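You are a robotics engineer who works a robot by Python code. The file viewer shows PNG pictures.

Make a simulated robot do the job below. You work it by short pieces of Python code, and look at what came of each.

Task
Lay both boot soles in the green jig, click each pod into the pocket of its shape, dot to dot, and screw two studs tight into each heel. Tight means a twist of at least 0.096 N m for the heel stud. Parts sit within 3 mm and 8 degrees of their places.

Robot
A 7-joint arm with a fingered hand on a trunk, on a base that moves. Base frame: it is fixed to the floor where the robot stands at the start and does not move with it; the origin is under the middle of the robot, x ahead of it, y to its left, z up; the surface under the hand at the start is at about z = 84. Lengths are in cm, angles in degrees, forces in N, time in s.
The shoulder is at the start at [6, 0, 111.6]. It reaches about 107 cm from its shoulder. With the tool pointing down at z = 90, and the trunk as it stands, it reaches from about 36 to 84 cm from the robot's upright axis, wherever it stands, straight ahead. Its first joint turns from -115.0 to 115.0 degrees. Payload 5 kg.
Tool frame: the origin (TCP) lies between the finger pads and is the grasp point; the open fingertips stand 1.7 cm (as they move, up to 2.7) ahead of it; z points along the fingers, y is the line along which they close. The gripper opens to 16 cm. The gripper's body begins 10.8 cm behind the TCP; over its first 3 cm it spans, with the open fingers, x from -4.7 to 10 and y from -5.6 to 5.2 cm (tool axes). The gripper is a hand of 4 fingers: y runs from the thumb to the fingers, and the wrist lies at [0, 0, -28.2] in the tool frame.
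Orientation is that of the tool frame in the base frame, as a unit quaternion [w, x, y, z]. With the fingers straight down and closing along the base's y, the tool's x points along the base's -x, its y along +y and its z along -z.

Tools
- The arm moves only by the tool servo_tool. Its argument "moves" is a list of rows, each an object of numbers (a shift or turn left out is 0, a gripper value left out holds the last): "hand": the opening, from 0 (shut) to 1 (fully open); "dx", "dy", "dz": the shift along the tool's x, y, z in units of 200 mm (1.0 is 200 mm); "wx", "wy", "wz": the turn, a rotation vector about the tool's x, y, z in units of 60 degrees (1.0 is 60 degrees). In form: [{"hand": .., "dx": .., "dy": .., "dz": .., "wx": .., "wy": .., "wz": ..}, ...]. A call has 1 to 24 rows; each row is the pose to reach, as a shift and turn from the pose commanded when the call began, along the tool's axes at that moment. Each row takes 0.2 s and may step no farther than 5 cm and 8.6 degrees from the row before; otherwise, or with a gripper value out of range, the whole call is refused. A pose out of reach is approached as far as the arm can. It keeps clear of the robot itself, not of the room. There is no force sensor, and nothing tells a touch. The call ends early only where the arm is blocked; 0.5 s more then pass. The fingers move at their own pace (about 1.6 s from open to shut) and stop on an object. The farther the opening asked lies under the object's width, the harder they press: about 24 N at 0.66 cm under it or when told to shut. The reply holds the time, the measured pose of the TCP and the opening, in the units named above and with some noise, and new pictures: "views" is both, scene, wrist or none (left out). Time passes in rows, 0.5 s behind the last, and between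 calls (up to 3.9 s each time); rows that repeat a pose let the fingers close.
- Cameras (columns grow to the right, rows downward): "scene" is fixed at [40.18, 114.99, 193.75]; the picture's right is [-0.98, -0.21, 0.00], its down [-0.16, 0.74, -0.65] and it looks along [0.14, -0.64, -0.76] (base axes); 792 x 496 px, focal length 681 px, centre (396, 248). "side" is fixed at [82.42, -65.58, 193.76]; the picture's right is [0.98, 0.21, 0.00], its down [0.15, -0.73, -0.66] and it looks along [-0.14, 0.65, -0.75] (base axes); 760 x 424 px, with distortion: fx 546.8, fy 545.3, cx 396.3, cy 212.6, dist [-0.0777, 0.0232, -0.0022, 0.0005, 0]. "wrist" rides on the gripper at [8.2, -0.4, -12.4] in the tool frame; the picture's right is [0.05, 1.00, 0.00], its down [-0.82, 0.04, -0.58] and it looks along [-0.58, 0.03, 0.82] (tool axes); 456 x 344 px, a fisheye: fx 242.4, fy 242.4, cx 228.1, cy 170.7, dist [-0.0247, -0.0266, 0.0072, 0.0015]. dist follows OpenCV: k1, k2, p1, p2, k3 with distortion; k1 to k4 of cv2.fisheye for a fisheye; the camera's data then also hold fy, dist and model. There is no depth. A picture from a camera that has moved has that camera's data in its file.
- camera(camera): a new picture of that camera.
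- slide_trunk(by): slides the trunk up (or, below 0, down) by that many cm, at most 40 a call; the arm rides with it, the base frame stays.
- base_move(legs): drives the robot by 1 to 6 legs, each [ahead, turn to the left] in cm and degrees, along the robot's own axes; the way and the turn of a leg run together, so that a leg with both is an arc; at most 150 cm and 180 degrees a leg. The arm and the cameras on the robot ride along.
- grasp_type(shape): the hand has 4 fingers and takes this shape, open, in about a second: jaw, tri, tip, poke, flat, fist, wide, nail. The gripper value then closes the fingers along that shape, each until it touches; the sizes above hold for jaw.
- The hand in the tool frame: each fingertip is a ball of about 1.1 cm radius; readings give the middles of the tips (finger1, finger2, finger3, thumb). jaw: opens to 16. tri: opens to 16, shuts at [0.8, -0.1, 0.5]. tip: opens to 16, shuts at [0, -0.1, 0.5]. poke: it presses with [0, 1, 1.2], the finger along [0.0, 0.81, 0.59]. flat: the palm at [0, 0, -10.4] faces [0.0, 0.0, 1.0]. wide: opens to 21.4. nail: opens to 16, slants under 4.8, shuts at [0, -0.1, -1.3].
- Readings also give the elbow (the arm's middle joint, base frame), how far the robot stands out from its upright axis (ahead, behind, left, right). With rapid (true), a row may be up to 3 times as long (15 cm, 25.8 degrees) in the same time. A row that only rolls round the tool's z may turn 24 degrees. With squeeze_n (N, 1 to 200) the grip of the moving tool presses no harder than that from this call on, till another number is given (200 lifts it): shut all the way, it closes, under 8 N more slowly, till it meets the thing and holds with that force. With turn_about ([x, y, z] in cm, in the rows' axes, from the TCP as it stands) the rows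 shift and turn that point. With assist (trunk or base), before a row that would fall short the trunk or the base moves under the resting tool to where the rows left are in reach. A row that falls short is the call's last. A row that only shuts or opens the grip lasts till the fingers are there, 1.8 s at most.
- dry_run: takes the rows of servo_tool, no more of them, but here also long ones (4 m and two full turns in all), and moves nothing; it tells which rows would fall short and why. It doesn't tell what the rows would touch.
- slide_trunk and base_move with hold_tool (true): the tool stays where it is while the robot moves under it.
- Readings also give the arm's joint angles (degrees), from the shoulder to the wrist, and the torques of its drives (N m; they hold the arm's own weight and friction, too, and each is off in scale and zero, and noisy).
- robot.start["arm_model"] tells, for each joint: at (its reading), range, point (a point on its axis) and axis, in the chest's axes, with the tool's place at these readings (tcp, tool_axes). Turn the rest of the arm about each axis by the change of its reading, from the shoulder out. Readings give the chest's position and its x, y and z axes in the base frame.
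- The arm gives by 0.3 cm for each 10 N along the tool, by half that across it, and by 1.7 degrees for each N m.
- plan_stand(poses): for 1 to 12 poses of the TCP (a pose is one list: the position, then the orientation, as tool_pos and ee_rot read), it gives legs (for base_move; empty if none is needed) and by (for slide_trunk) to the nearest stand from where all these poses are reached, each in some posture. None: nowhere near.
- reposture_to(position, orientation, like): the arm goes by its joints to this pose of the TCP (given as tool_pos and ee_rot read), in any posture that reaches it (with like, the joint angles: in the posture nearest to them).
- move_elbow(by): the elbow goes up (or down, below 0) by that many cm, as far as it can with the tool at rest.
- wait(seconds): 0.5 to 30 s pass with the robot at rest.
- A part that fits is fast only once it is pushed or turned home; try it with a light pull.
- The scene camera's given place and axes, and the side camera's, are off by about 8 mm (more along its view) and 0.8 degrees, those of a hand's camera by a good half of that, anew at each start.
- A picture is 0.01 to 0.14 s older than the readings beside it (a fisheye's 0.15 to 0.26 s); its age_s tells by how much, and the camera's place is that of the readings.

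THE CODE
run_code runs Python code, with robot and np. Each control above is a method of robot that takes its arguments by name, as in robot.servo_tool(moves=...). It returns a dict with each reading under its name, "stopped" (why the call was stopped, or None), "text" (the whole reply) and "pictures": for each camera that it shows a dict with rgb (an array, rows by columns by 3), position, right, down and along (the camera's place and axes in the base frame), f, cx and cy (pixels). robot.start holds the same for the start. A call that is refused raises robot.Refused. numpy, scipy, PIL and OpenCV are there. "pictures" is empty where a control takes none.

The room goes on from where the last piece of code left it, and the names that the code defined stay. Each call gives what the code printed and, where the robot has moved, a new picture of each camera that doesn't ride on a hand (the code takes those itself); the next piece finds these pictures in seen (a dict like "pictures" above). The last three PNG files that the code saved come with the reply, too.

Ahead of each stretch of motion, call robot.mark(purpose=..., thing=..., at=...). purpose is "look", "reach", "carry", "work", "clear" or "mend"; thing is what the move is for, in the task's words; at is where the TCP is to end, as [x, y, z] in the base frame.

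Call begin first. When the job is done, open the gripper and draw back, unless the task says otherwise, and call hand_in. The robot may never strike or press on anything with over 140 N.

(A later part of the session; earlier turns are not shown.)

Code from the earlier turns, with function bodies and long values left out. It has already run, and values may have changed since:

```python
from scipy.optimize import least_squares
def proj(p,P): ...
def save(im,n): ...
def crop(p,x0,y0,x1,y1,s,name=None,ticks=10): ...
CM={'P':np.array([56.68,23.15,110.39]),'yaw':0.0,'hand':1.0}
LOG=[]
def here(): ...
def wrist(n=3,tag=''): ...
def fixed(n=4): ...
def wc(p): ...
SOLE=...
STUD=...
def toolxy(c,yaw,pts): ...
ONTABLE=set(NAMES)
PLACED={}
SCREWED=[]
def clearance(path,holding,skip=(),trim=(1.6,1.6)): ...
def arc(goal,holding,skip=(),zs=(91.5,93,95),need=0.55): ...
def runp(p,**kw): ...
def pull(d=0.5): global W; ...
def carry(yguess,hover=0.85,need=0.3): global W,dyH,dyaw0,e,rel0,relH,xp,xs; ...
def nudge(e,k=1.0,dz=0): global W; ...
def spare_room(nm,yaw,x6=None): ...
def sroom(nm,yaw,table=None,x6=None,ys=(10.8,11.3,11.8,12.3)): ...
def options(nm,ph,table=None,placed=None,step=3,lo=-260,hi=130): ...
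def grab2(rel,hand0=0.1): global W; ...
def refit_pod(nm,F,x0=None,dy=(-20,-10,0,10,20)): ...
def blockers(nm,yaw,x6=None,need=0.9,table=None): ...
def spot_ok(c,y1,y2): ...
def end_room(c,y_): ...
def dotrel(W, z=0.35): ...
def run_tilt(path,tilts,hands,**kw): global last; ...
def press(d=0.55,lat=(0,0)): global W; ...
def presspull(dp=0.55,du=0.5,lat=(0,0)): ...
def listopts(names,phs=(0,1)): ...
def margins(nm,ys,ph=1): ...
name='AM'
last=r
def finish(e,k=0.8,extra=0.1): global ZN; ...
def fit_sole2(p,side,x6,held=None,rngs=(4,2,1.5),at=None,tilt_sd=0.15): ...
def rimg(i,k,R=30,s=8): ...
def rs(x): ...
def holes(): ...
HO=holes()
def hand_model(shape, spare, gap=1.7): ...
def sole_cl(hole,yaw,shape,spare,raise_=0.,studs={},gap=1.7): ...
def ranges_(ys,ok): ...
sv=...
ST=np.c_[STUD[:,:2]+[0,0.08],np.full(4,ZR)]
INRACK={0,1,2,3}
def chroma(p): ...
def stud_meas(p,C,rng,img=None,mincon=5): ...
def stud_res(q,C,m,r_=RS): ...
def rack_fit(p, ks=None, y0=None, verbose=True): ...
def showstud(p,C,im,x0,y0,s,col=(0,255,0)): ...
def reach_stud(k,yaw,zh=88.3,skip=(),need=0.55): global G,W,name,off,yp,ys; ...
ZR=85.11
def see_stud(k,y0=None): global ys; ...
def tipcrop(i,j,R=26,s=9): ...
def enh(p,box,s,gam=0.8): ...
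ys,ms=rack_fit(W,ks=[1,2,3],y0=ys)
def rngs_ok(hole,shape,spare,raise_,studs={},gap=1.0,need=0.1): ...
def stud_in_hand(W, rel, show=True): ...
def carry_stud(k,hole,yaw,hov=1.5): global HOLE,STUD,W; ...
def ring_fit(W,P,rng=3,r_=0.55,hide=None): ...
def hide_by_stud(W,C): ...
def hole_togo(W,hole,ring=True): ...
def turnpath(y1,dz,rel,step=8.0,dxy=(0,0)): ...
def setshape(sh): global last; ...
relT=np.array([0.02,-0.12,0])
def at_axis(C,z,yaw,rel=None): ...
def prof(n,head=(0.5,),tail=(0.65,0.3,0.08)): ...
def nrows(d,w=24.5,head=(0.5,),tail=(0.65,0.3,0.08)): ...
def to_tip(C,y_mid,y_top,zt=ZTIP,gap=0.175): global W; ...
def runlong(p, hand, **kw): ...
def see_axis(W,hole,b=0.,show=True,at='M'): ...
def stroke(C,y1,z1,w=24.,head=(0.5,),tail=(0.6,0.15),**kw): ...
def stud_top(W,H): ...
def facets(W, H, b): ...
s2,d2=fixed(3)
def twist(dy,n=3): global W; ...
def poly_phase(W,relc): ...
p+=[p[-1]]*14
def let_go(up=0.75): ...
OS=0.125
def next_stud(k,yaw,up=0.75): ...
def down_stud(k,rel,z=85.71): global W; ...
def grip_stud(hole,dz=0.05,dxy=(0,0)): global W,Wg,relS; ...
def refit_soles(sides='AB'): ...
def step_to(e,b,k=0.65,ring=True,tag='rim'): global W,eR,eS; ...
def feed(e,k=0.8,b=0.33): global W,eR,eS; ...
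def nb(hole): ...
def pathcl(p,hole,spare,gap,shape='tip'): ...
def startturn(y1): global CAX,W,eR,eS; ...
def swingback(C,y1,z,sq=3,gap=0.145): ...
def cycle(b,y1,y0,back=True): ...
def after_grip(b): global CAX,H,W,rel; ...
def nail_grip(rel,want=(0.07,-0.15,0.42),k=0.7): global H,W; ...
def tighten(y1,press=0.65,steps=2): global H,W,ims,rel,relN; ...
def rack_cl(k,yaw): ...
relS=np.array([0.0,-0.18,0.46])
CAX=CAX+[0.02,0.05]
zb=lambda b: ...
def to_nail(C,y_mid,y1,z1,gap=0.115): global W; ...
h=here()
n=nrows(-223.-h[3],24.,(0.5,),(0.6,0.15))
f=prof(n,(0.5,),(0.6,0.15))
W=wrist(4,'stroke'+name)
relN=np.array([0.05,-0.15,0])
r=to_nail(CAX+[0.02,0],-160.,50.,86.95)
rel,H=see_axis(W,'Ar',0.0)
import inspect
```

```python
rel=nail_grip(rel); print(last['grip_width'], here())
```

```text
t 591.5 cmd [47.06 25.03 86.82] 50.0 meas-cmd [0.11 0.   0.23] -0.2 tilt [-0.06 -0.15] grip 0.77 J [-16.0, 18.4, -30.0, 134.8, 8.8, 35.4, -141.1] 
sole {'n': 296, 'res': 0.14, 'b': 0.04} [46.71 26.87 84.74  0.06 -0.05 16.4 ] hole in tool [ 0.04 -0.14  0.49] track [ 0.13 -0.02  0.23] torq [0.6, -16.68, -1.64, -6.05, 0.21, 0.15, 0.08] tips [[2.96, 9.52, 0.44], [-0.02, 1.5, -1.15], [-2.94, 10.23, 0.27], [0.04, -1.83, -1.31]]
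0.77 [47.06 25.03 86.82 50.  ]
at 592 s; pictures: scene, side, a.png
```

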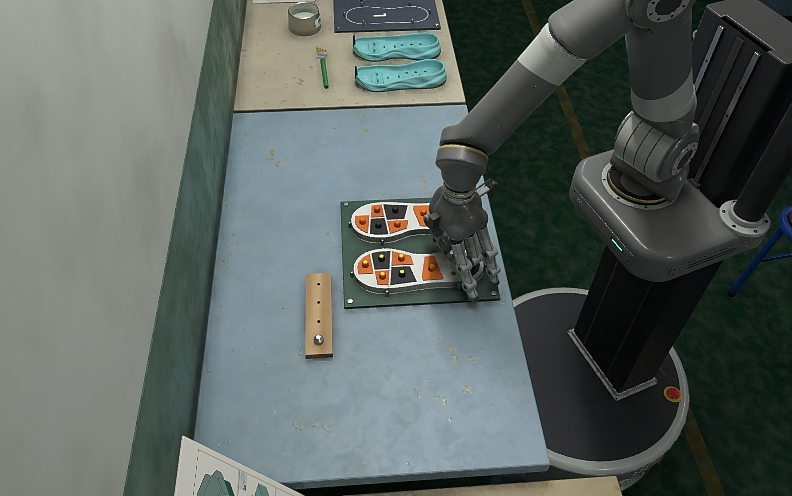

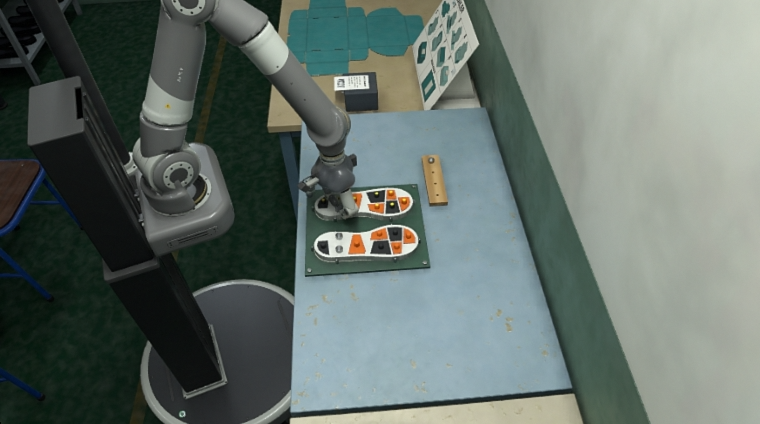

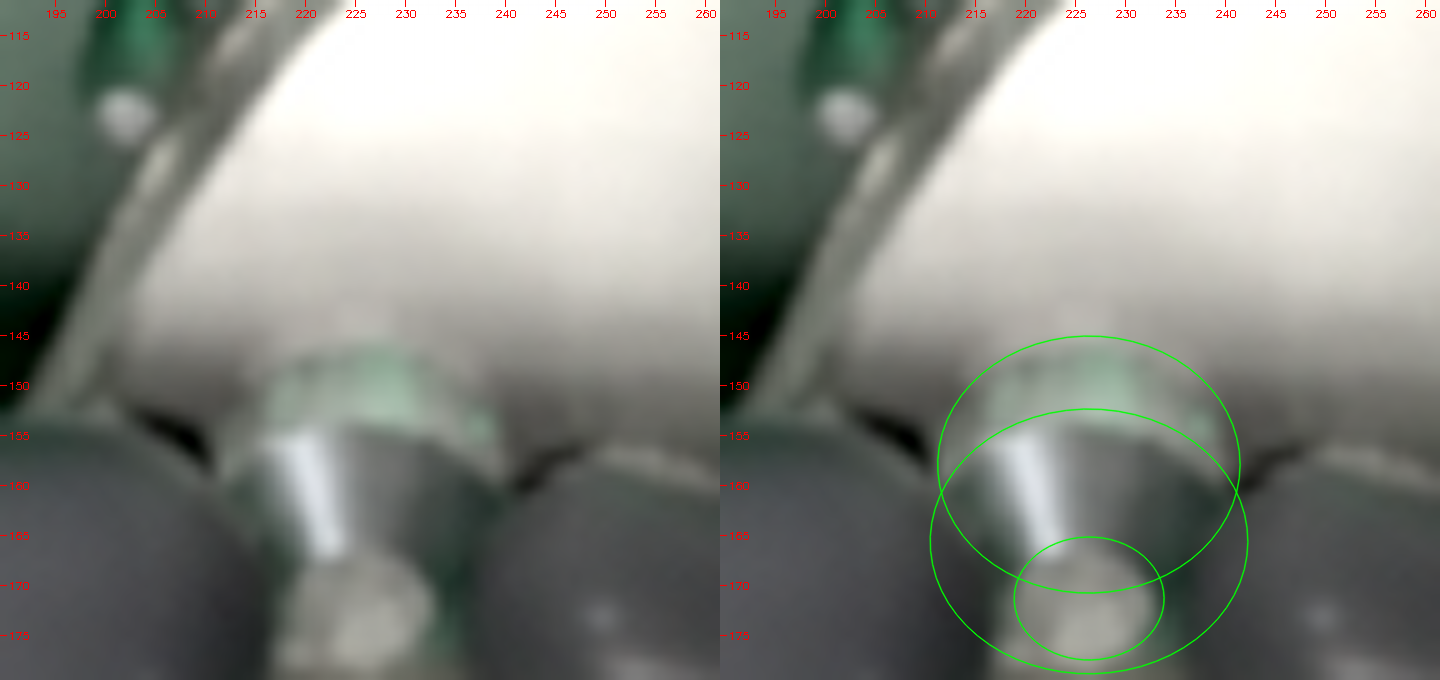

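```python
TQ=tighten(14,press=0.65,steps=2)
```

```text
[0.07, -11.44, -0.56, -3.21, 0.52, 0.29, 0.23] [[2.96, 9.52, 0.44], [-0.07, 1.52, -1.26], [-2.94, 10.23, 0.27], [0.08, -1.9, -1.4]]
yaw 26.0 J7 torque 0.32 [1.12, -11.41, -0.97, -4.08, 0.25, -0.13, 0.32] grip 1.01 [[2.96, 9.52, 0.44], [-0.07, 1.52, -1.26], [-2.94, 10.23, 0.27], [0.08, -1.9, -1.4]] [0.08 0.04 0.65]
yaw 14.0 J7 torque 0.34 [2.21, -10.85, -1.08, -2.5, 0.33, 0.46, 0.34] grip 1.01 [[2.96, 9.52, 0.44], [0.03, 1.43, -1.28], [-2.94, 10.23, 0.27], [0.08, -1.9, -1.4]] [0.07 0.05 0.6 ]
TORQUE net [0.13 0.22 0.24]
sole {'n': 370, 'res': 0.18, 'b': -0.0} [46.79 26.97 84.73  0.13 -0.06 12.55] hole in tool [ 0.06 -0.19  0.33] track [0.05 0.04 0.68] torq [2.21, -10.85, -1.08, -2.5, 0.33, 0.46, 0.34] tips [[2.96, 9.52, 0.44], [0.03, 1.43, -1.28], [-2.94, 10.23, 0.27], [0.08, -1.9, -1.4]]
at 594 s; pictures: scene, side, a.png
```

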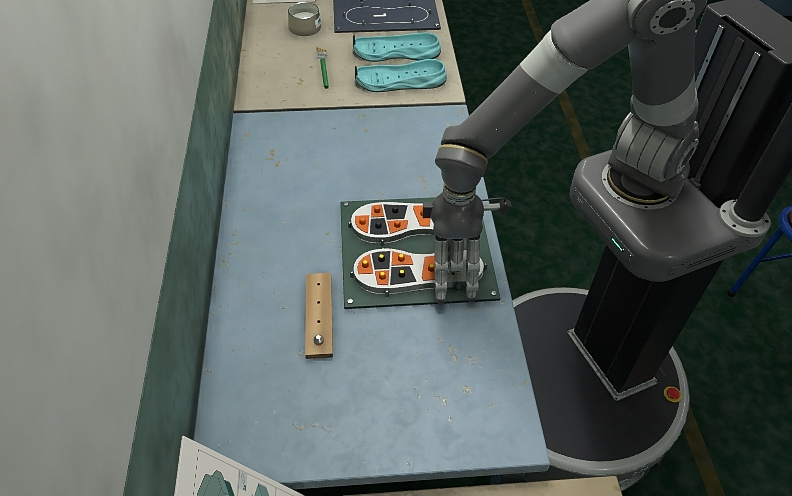

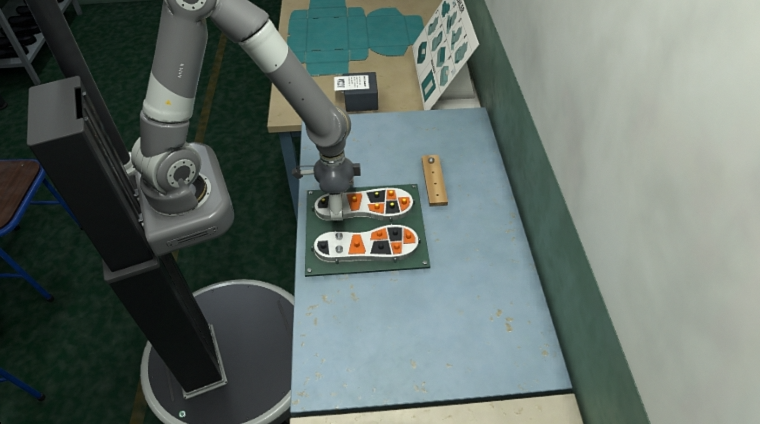

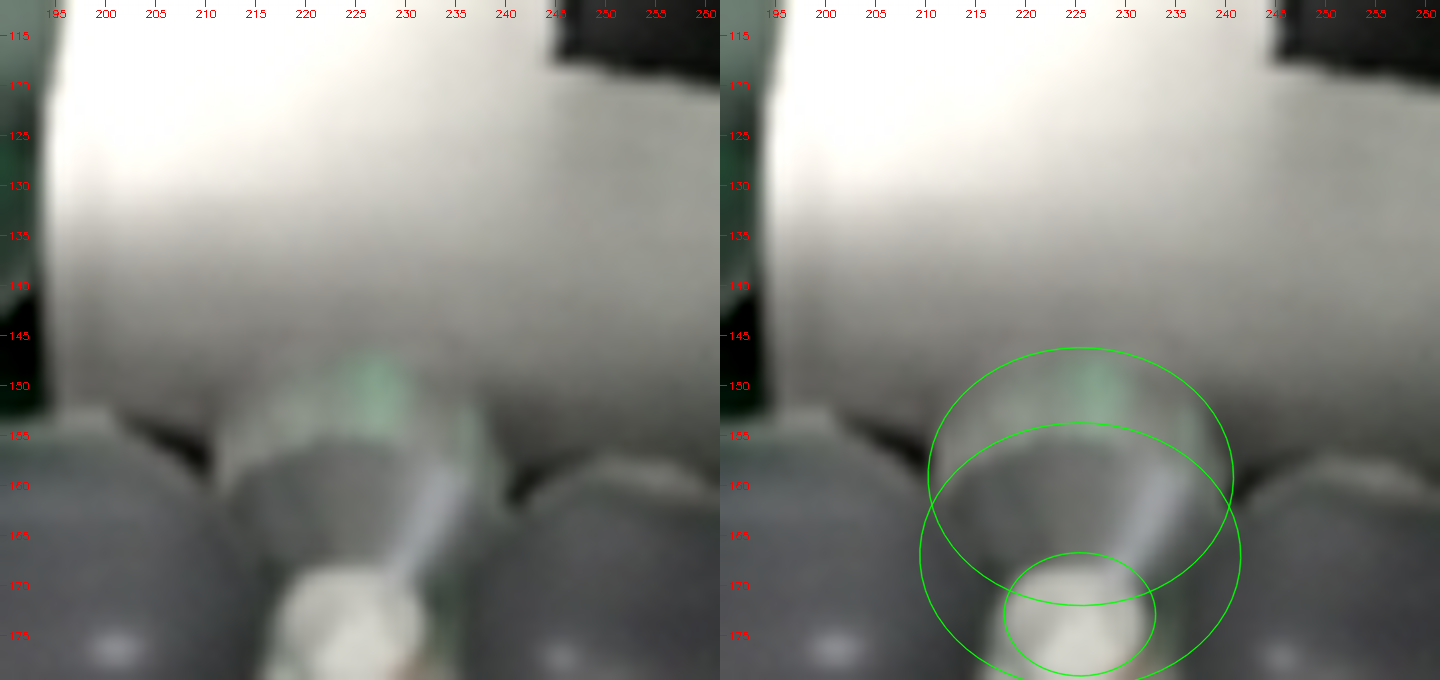

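```python
for i in range(2):
    r=robot.wait(0.5); print(r['joint torques'], round(r['joint torques'][6]-0.097,2))
print(SOLE)
s2,d2=fixed(4)
for side in 'AB':
    print(side,[fit_sole2(p,side,SOLE[side],at='M')[0].round(2) for p in (s2,d2)])
save(crop(W['rgb'],0,0,456,344,3,ticks=20),'b.png')
print([ (y,rack_cl(3,y)) for y in range(-90,100,10)])
```

```text
Traceback (most recent call last):
  File "code288", line 2, in <module>
    r=robot.wait(0.5); print(r['joint torques'], round(r['joint torques'][6]-0.097,2))
TypeError: Robot.__getattr__.<locals>.call() takes 0 positional arguments but 1 was given
at 594 s; pictures: none, as the robot has not moved
```

```python
for i in range(2):
    r=robot.wait(seconds=0.5); print(r['joint torques'], round(r['joint torques'][6]-0.097,2))
print(SOLE)
s2,d2=fixed(4)
for side in 'AB':
    print(side,[fit_sole2(p,side,SOLE[side],at='M')[0].round(2) for p in (s2,d2)])
save(crop(W['rgb'],0,0,456,344,3,ticks=20),'b.png')
print([ (y,rack_cl(3,y)) for y in range(-90,100,10)])
```

```text
[0.24, -11.76, -0.25, -3.0, 0.52, 0.54, 0.33] 0.23
[0.71, -10.88, -0.49, -2.97, 0.49, 0.38, 0.35] 0.25
{'A': array([46.61, 26.77, 84.69,  0.  ,  0.  , 16.7 ]), 'B': array([50.44, 13.81, 84.69,  0.  ,  0.  , 15.81])}
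A [array([46.67, 27.  , 84.67, -0.04, -0.02, 16.14]), array([46.75, 26.76, 84.84,  0.07,  0.01, 16.35])]
B [array([50.68, 13.84, 84.61, -0.12,  0.  , 16.26]), array([50.7 , 13.73, 84.86,  0.11, -0.  , 16.1 ])]
[(-90, (4.02, 'rack')), (-80, (4.79, 'rack')), (-70, (5.09, 'rack')), (-60, (4.82, 'rack')), (-50, (4.71, 'rack')), (-40, (4.78, 'rack')), (-30, (5.02, 'rack')), (-20, (4.78, 'rack')), (-10, (4.71, 'rack')), (0, (4.81, 'rack')), (10, (5.09, 'rack')), (20, (5.26, 'rack')), (30, (4.99, 'rack')), (40, (4.88, 'rack')), (50, (4.93, 'rack')), (60, (5.14, 'rack')), (70, (4.96, 'rack')), (80, (4.87, 'rack')), (90, (4.96, 'rack'))]
at 595 s; pictures: scene, side, b.png
```

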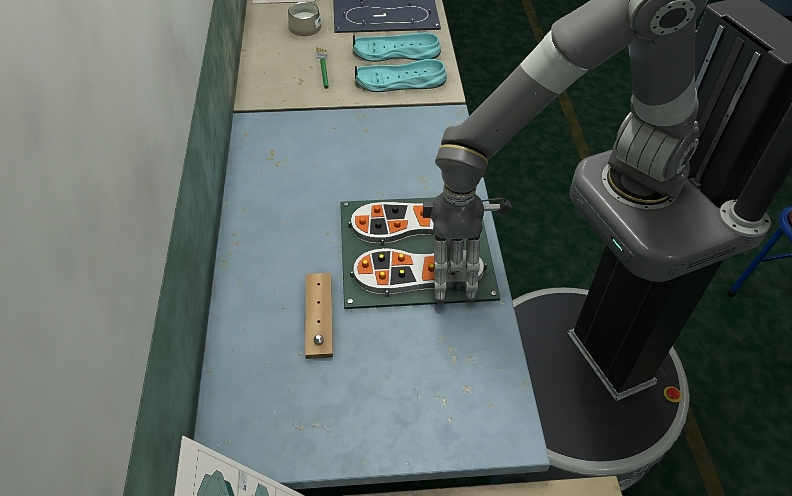

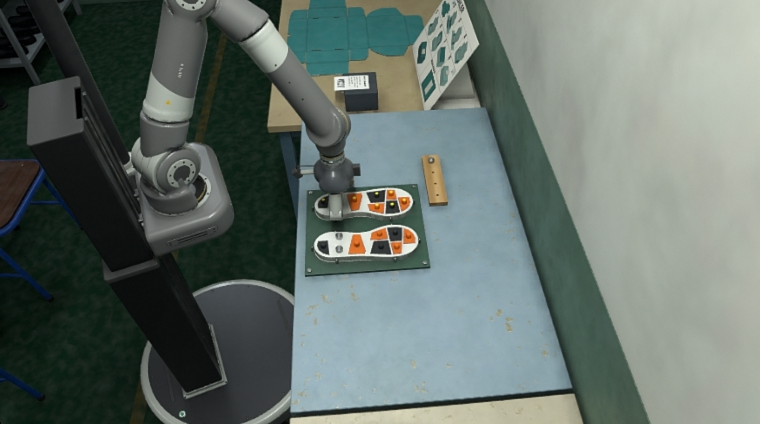

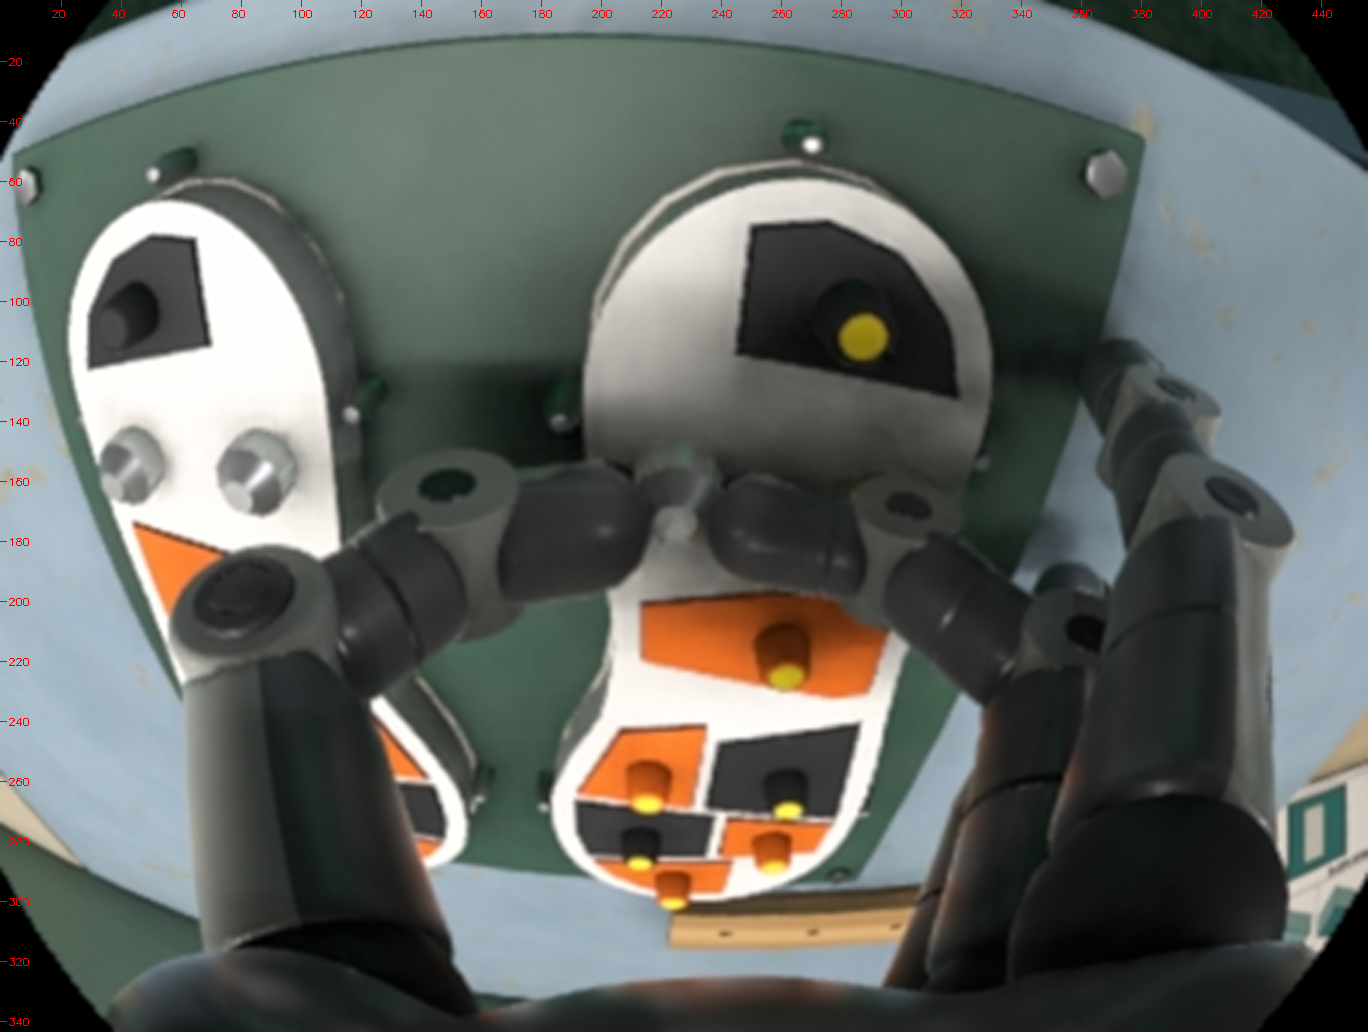

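```python
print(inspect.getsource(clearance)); print(PLACED, ONTABLE, STUD, OS)
sv=dict(CM); CM['P']=CM['P']+[0,0,0.65]
G_=np.r_[toolxy(ST[3][:2],60,[(0,0.12)])[0],87.9,60]
for sk in [(),('AH',),('AH','AM')]:
    p,cl=arc(G_,False,skip=sk)
CM.update(sv); print(here()); print(p.round(1))
```

```text
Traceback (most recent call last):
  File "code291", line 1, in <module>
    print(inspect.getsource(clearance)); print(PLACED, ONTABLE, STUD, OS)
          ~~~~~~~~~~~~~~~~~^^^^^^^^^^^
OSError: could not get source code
at 595 s; pictures: none, as the robot has not moved
```

```python
print(PLACED, ONTABLE, STUD, OS)
sv=dict(CM); CM['P']=CM['P']+[0,0,0.65]
G_=np.r_[toolxy(ST[3][:2],60,[(0,0.12)])[0],87.9,60]
try:
  for sk in [(),('AH',),('AH','AM')]:
    p,cl=arc(G_,False,skip=sk)
finally:
  CM.update(sv)
print(here()); print(p.round(1))
```

```text
{'A4': True, 'B2': True, 'B1': True, 'A3': True, 'B4': True, 'B3': True, 'AT': True, 'A2': True, 'A1': True, 'AM': True, 'AH': True, 'BM': True, 'BH': True, 'BT': True} set() [[67.92 49.69 86.51]] 0.125
path rows 12 clearance (2.3, 'AH', [47.2, 25.1, 86.8, 14.0])
path rows 12 clearance (2.55, 'AM', [47.2, 25.1, 86.8, 14.0])
path rows 12 clearance (2.6, 'stud', [47.2, 25.1, 86.8, 14.0])
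[47.16 25.07 86.17 14.  ]
[[47.2 25.1 88.9 14.1]
 [49.4 27.7 90.9 18.9]
 [52.  30.9 91.4 24.8]
 [54.7 34.1 91.6 30.8]
 [57.4 37.3 91.7 36.7]
 [60.  40.5 91.8 42.7]
 [62.7 43.6 91.7 48.6]
 [65.4 46.8 91.4 54.6]
 [67.2 49.  90.7 58.6]
 [67.8 49.7 89.3 60. ]
 [67.8 49.7 88.2 60. ]
 [67.8 49.7 87.9 60. ]]
at 595 s; pictures: none, as the robot has not moved
```

```python
let_go(0.65); SCREWED.append(HO['Ar'][:2].copy())
reach_stud(3,60,zh=87.9)
rel=see_stud(3,ys)
refit_soles('A')
```

```text
path rows 12 clearance (1.81, 'stud', [47.9, 26.0, 89.5, 15.7])
t 599.0 cmd [67.81 49.75 87.9 ] 60.0 meas-cmd [ 0.21 -0.06  0.24] 0.0 tilt [ 0.06 -0.1 ] grip 1.98 J [-13.6, 51.8, -23.1, 72.1, 1.2, 70.7, -145.2] 
rack [(3, 60, 0.37)] [ 0.18  0.3   0.11 -0.27] sd [0.05 0.1  0.19]
stud in tool [-0.28 -0.    2.87] tp [67.96 49.75 88.09 59.86] best [67.98 49.71 88.09] [[3.06, 12.4, -1.45], [0.0, 1.99, -1.26], [-3.02, 12.16, -1.28], [-0.01, -2.33, -1.42]]
rack [(3, 60, 0.36)] [ 0.18  0.3   0.11 -0.26] sd [0.05 0.1  0.19]
stud in tool [-0.28 -0.    2.87] track [ 0.17 -0.04  0.19] J2 -35.86 [0.0, 1.99, -1.26] [-0.01, -2.33, -1.42]
A [array([46.67, 26.98, 84.69, -0.05, -0.02, 16.29]), array([46.75, 26.76, 84.85,  0.07,  0.01, 16.33])]
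{'Al': array([46.1 , 28.87, 86.49]), 'Ar': array([47.28, 24.86, 86.49]), 'Bl': array([49.85, 15.82, 86.49]), 'Br': array([50.99, 11.8 , 86.49])}
at 599 s; pictures: scene, side, b.png, a.png
```

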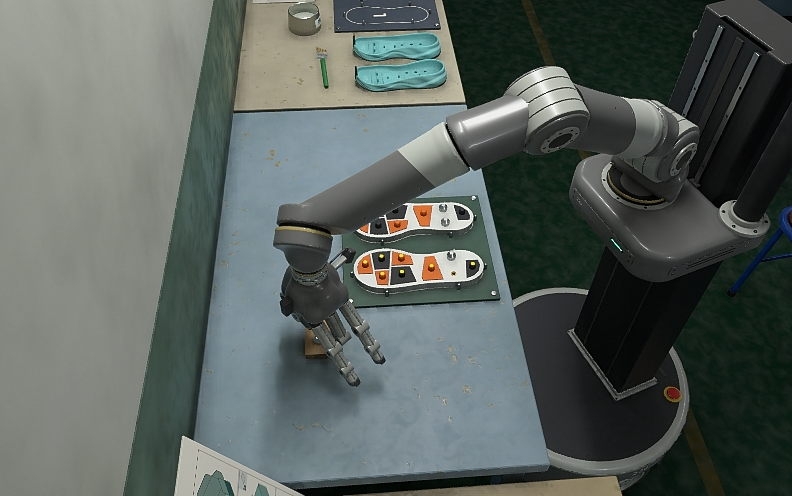

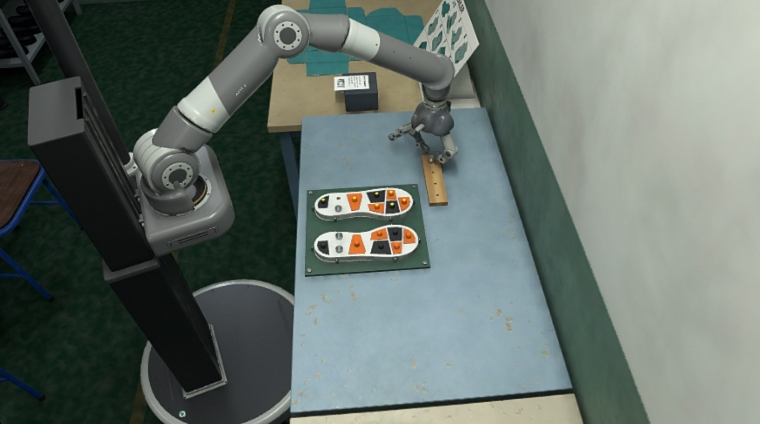

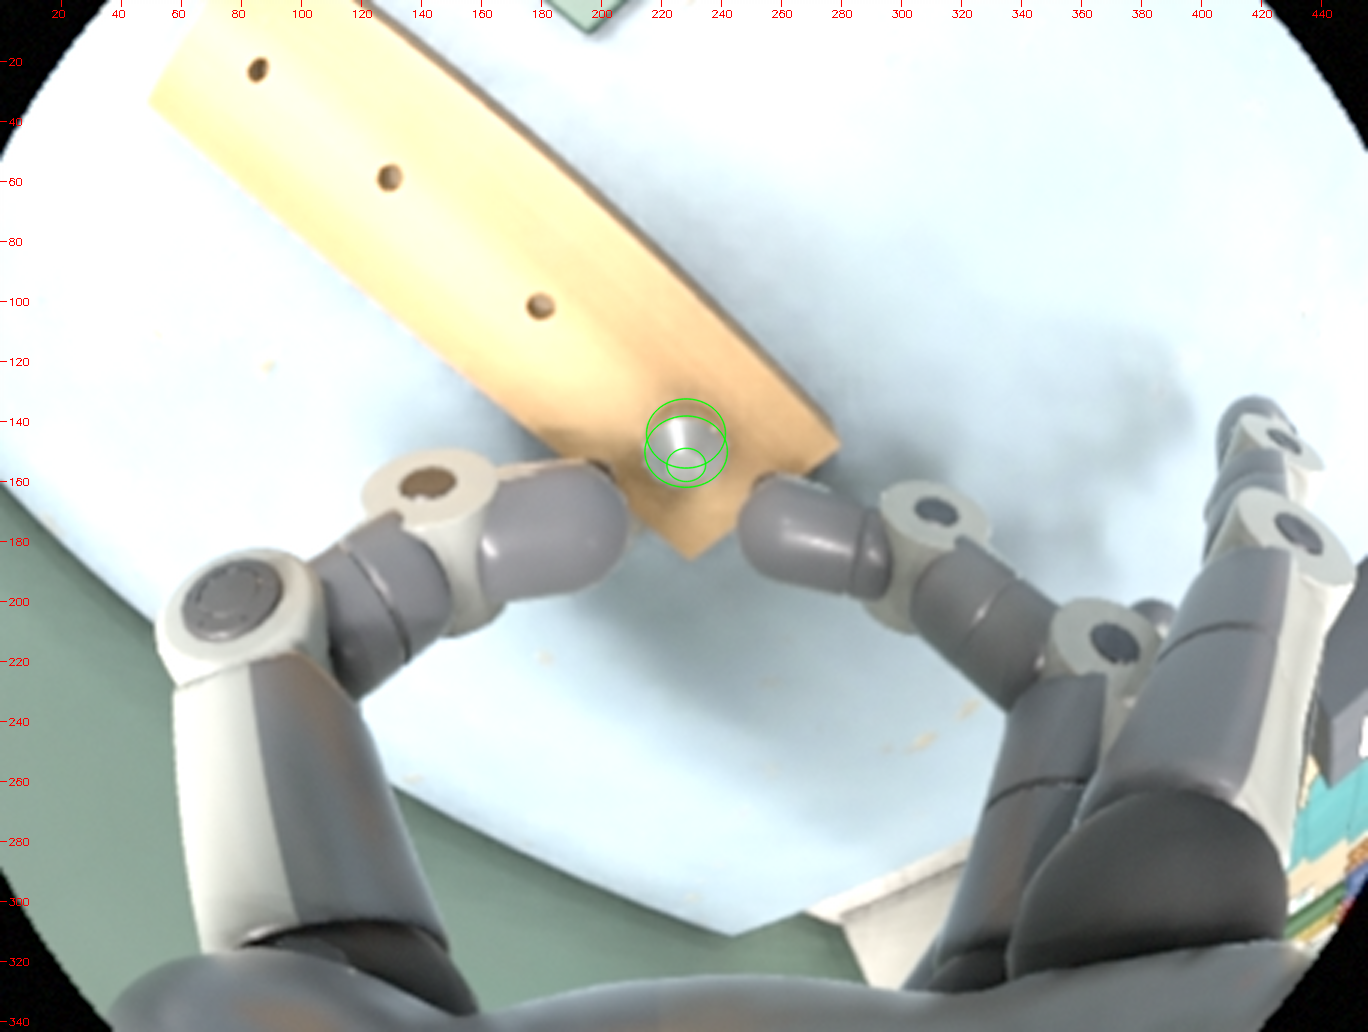

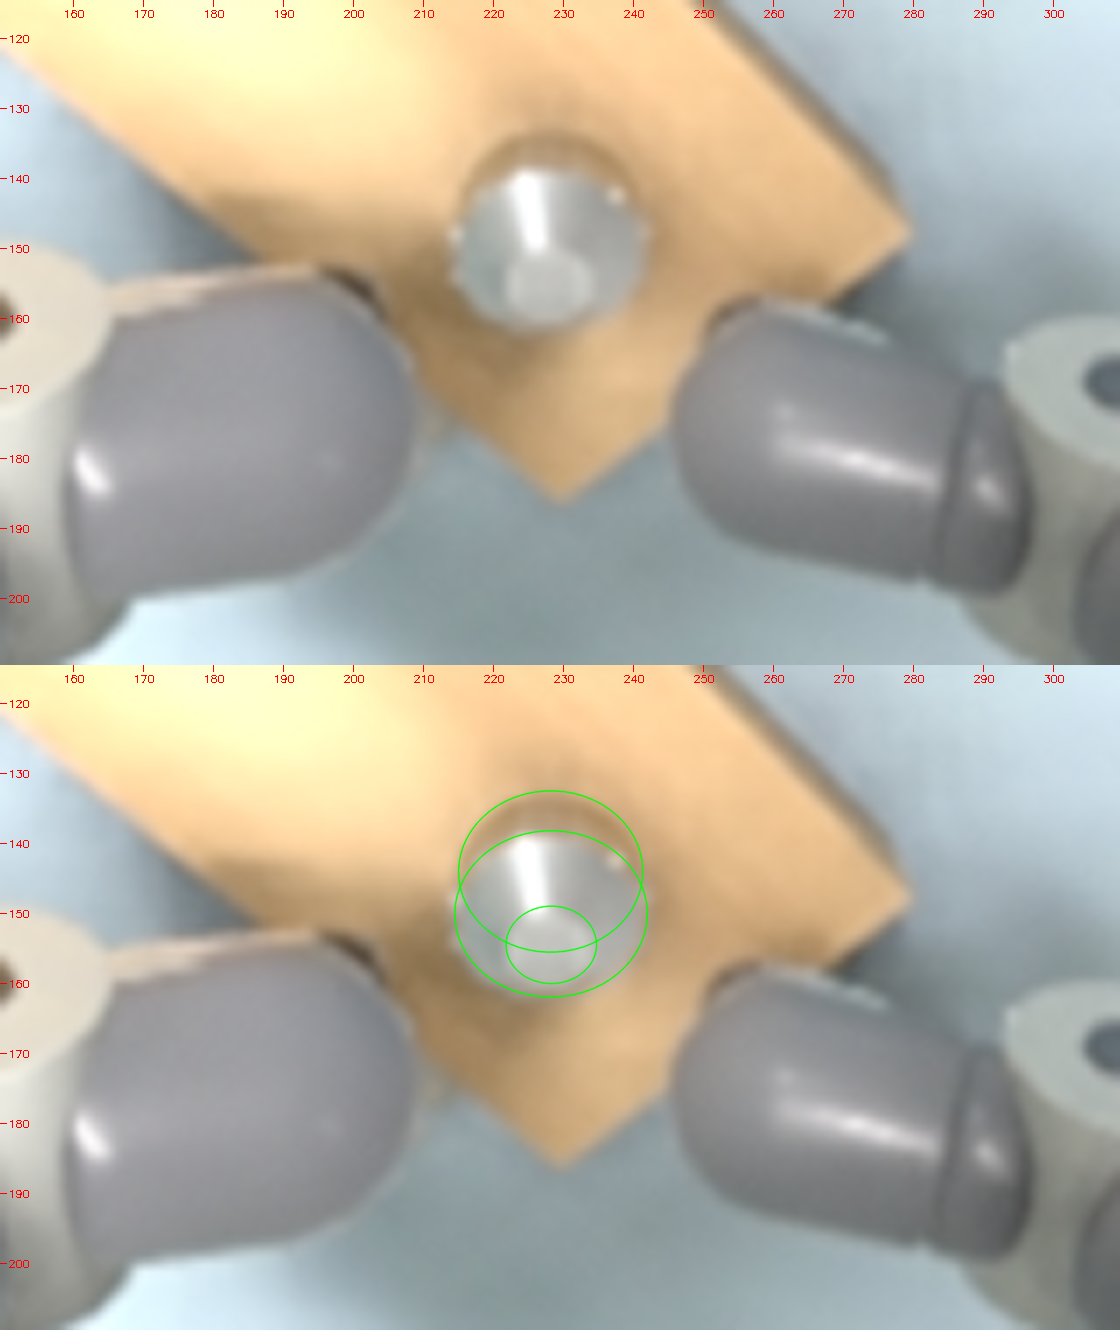

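```python
print(ST, ZR)
q=wc(W); g=W['rgb'].astype(float).mean(2)
px=[]
for (u,v) in [(85.5,22.5),(129.5,58.5),(179.5,101.5)]:
    u0,v0=int(u)-8,int(v)-8; pa=W['rgb'][v0:v0+17,u0:u0+17,0].astype(float); bg=np.median(np.r_[pa[0],pa[-1],pa[:,0],pa[:,-1]]); w=np.clip((bg-pa)/30,0,1); w[w<0.3]=0
    yy,xx=np.mgrid[v0:v0+17,u0:u0+17]; px.append([(w*xx).sum()/w.sum(),(w*yy).sum()/w.sum()])
px=np.array(px); print(px.round(2))
Sk=np.array([ST[j] for j in range(3)])
print(proj(q,Sk+ys).round(2))
def f(y): return (proj(q,Sk+y)-px).ravel()
s=least_squares(f,np.zeros(3)); print(s.x.round(2),s.fun.round(2))
print(LOG[-1] if len(LOG) else None)
```

```text
[[71.85 36.75 85.11]
 [70.56 41.02 85.11]
 [69.23 45.36 85.11]
 [67.92 49.69 85.11]] 85.11
[[ 86.08  22.22]
 [130.42  57.63]
 [180.92 100.38]]
[[ 86.46  24.23]
 [129.72  59.72]
 [179.85 102.37]]
[0.02 0.21 0.24] [ 0.44 -0.28 -0.3  -0.05 -0.13  0.33]
(array([67.81, 49.75, 87.9 ]), 60.0, {'stopped': None, 'text': "time: 599.0\ntool_pos: [68.02, 49.69, 88.14]\nee_rot: [0.0, -0.5, 0.866, -0.001]\ngrip_width: 1.98\nshape: nail\nfingertips: [[3.06, 12.4, -1.45], [0.0, 1.99, -1.26], [-3.02, 12.16, -1.28], [-0.01, -2.33, -1.42]]\njoint angles: [-13.6, 51.8, -23.1, 72.1, 1.2, 70.7, -145.2]\njoint torques: [0.43, -35.86, -4.06, -9.98, 0.37, 0.13, 0.09]\nelbow: [35.81, 33.65, 132.59]\njoints allow a turn about the tool's z of: [360.0, -50.0]\ntrunk travel left (down, up): [-72.5, 26.5]\nrobot x, y, heading: [8.82, 6.18, 36.1]\nstands out: [79.9, 30.2, 34.5, 34.5]\nchest position: [8.57, 6.31, 111.5]\nchest axes: [[0.8083, 0.5888, 0.0], [-0.5888, 0.8083, -0.0001], [0.0, 0.0001, 1.0]]", 'time': 599.0, 'tool_pos': [68.02, 49.69, 88.14], 'ee_rot': [0.0, -0.5, 0.866, -0.001], 'grip_width': 1.98, 'shape': 'nail', 'fingertips': [[3.06, 12.4, -1.45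], [0.0, 1.99, -1.26], [-3.02, 12.16, -1.28], [-0.01, -2.33, -1.42]], 'joint angles': [-13.6, 51.8, -23.1, 72.1, 1.2, 70.7, -145.2], 'joint torques': [0.43, -35.86, -4.06, -9.98, 0.37, 0.13, 0.09], 'elbow': [35.81, 33.65, 132.59], "joints allow a turn about the tool's z of": [360.0, -50.0], 'trunk travel left (down, up)': [-72.5, 26.5], 'robot x, y, heading': [8.82, 6.18, 36.1], 'stands out': [79.9, 30.2, 34.5, 34.5], 'chest position': [8.57, 6.31, 111.5], 'chest axes': [[0.8083, 0.5888, 0.0], [-0.5888, 0.8083, -0.0001], [0.0, 0.0001, 1.0]]})
at 599 s; pictures: none, as the robot has not moved
```

```python
rel=down_stud(3,np.array([-0.22,0.0,2.8]),z=85.70)
```

```text
t 600.1 cmd [67.82 50.   85.7 ] 60.0 meas-cmd [ 0.05 -0.03  0.  ] 0.0 tilt [ 0.06 -0.1 ] grip 1.98 J [-13.4, 53.7, -22.2, 72.2, 2.2, 68.2, -144.2] 
rack [(3, 47, 0.35)] [ 0.03  0.18  0.13 -0.25] sd [0.06 0.11 0.19]
stud in tool [ 0.07 -0.25  0.41] track [-0.01  0.02 -0.05] J2 -36.0 [0.0, 1.99, -1.26] [-0.01, -2.33, -1.42]
at 600 s; pictures: scene, side, a.png
```

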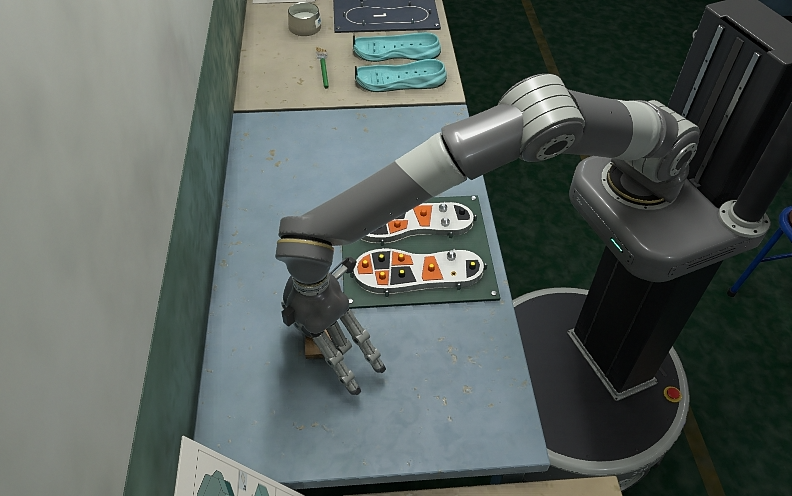

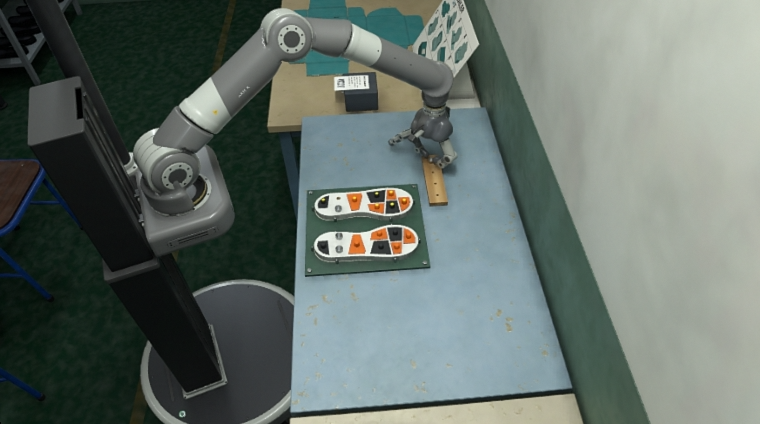

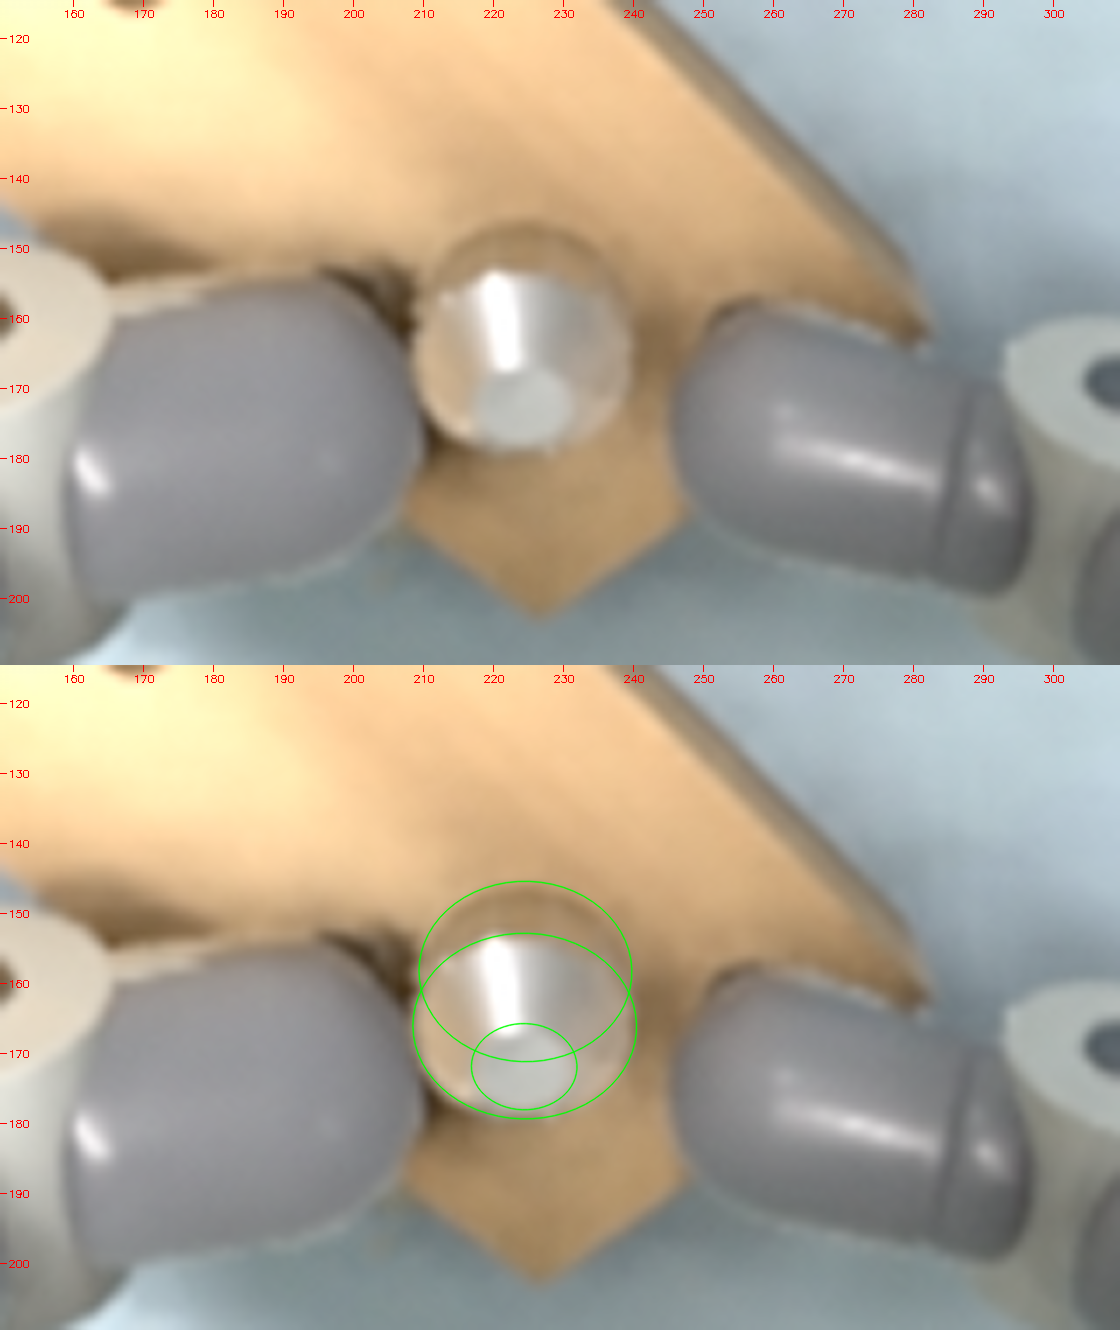

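```python
grip_stud('Al',dz=-0.02,dxy=(0.03,-0.10)); print(relS,last['grip_width'])
```

```text
t 601.9 cmd [67.89 49.92 86.27] 60.0 meas-cmd [-0.16 -0.1  -0.04] 0.0 tilt [ 0.06 -0.1 ] grip 0.94 J [-13.4, 53.2, -22.3, 72.2, 1.9, 68.6, -144.3] 
[[3.0, 10.29, 0.01], [-0.05, 1.54, -1.17], [-3.06, 10.61, -0.02], [-0.04, -1.8, -1.39]]
stud in hand [ 0.01 -0.19  0.47] 18 0.3
[ 0.01 -0.19  0.47] 0.94
at 602 s; pictures: scene, side, a.png
```

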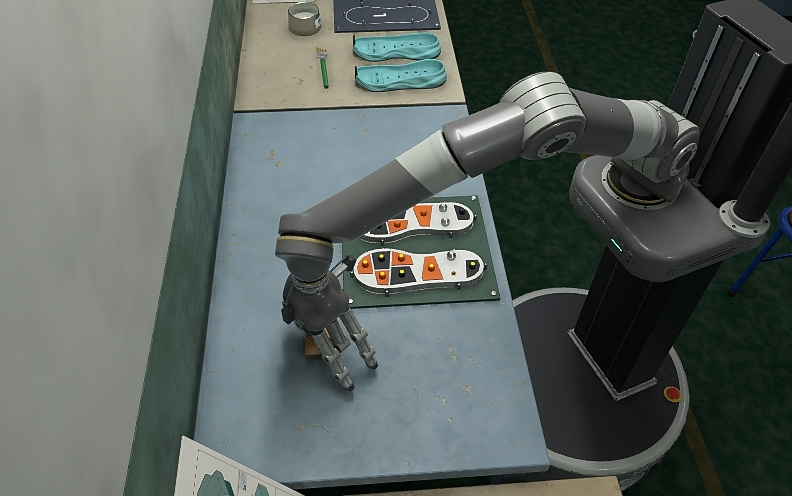

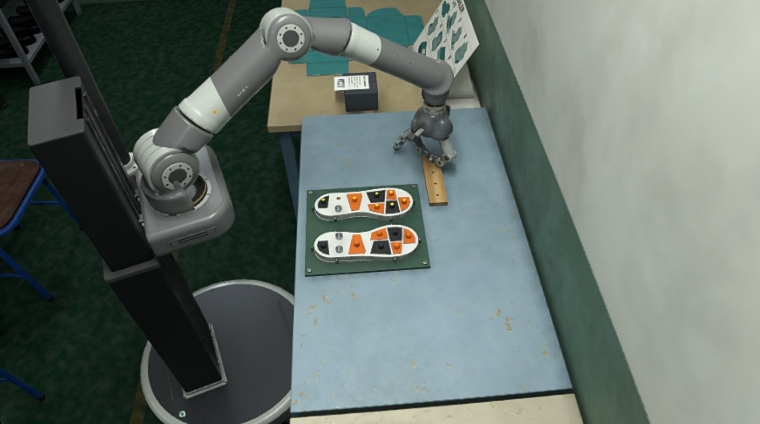

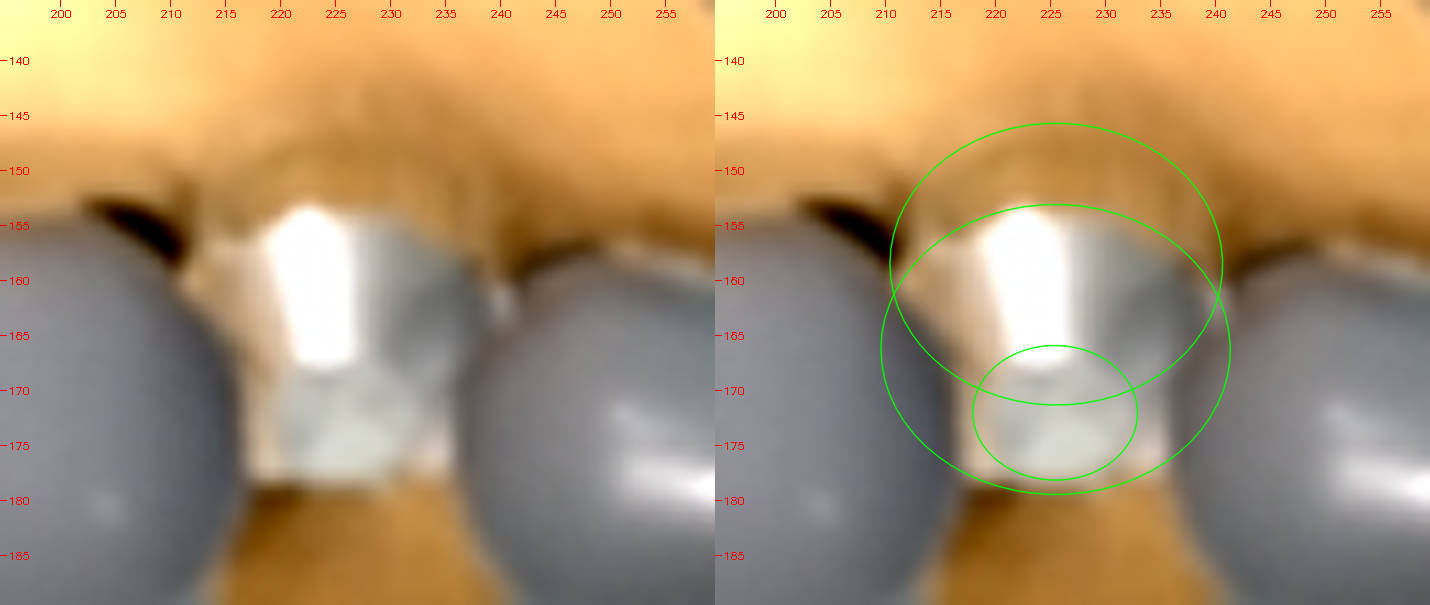

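```python
print(HO['Al'], nb('Al'))
carry_stud(3,'Al',78,hov=1.3); eS,eR=hole_togo(W,'Al'); print(last['grip_width'],last['fingertips'])
save(crop(W['rgb'],0,0,456,344,3,ticks=20),'b.png')
```

```text
[46.1  28.87 86.49] {'Ar': 0}
path rows 11 clearance (1.05, 'AM', [45.9, 28.9, 88.3, 78.0])
t 605.0 cmd [45.92 28.93 88.26] 78.0 meas-cmd [-0.03 -0.04  0.05] -0.18 tilt [-0.25 -0.05] grip 0.94 J [-16.1, 16.5, -23.3, 133.4, 2.6, 37.4, -158.3] 
sole {'n': 218, 'res': 0.16, 'b': -0.02} [46.66 27.13 84.69  0.04 -0.05 16.37] hole [46.05 29.13 86.49] to go [-0.02  0.02 -1.2 ] track [-0.04  0.09 -0.03] J2 -17.15
  ring [46.06 29.17 86.49] 19 0.11 bias 0.12
  by ring: to go [-0.01  0.06 -1.2 ] tool [-0.05  0.02  1.2 ]
0.94 [[3.01, 9.97, 0.13], [-0.05, 1.54, -1.17], [-3.06, 10.61, -0.02], [-0.04, -1.8, -1.39]]
at 605 s; pictures: scene, side, a.png, b.png
```

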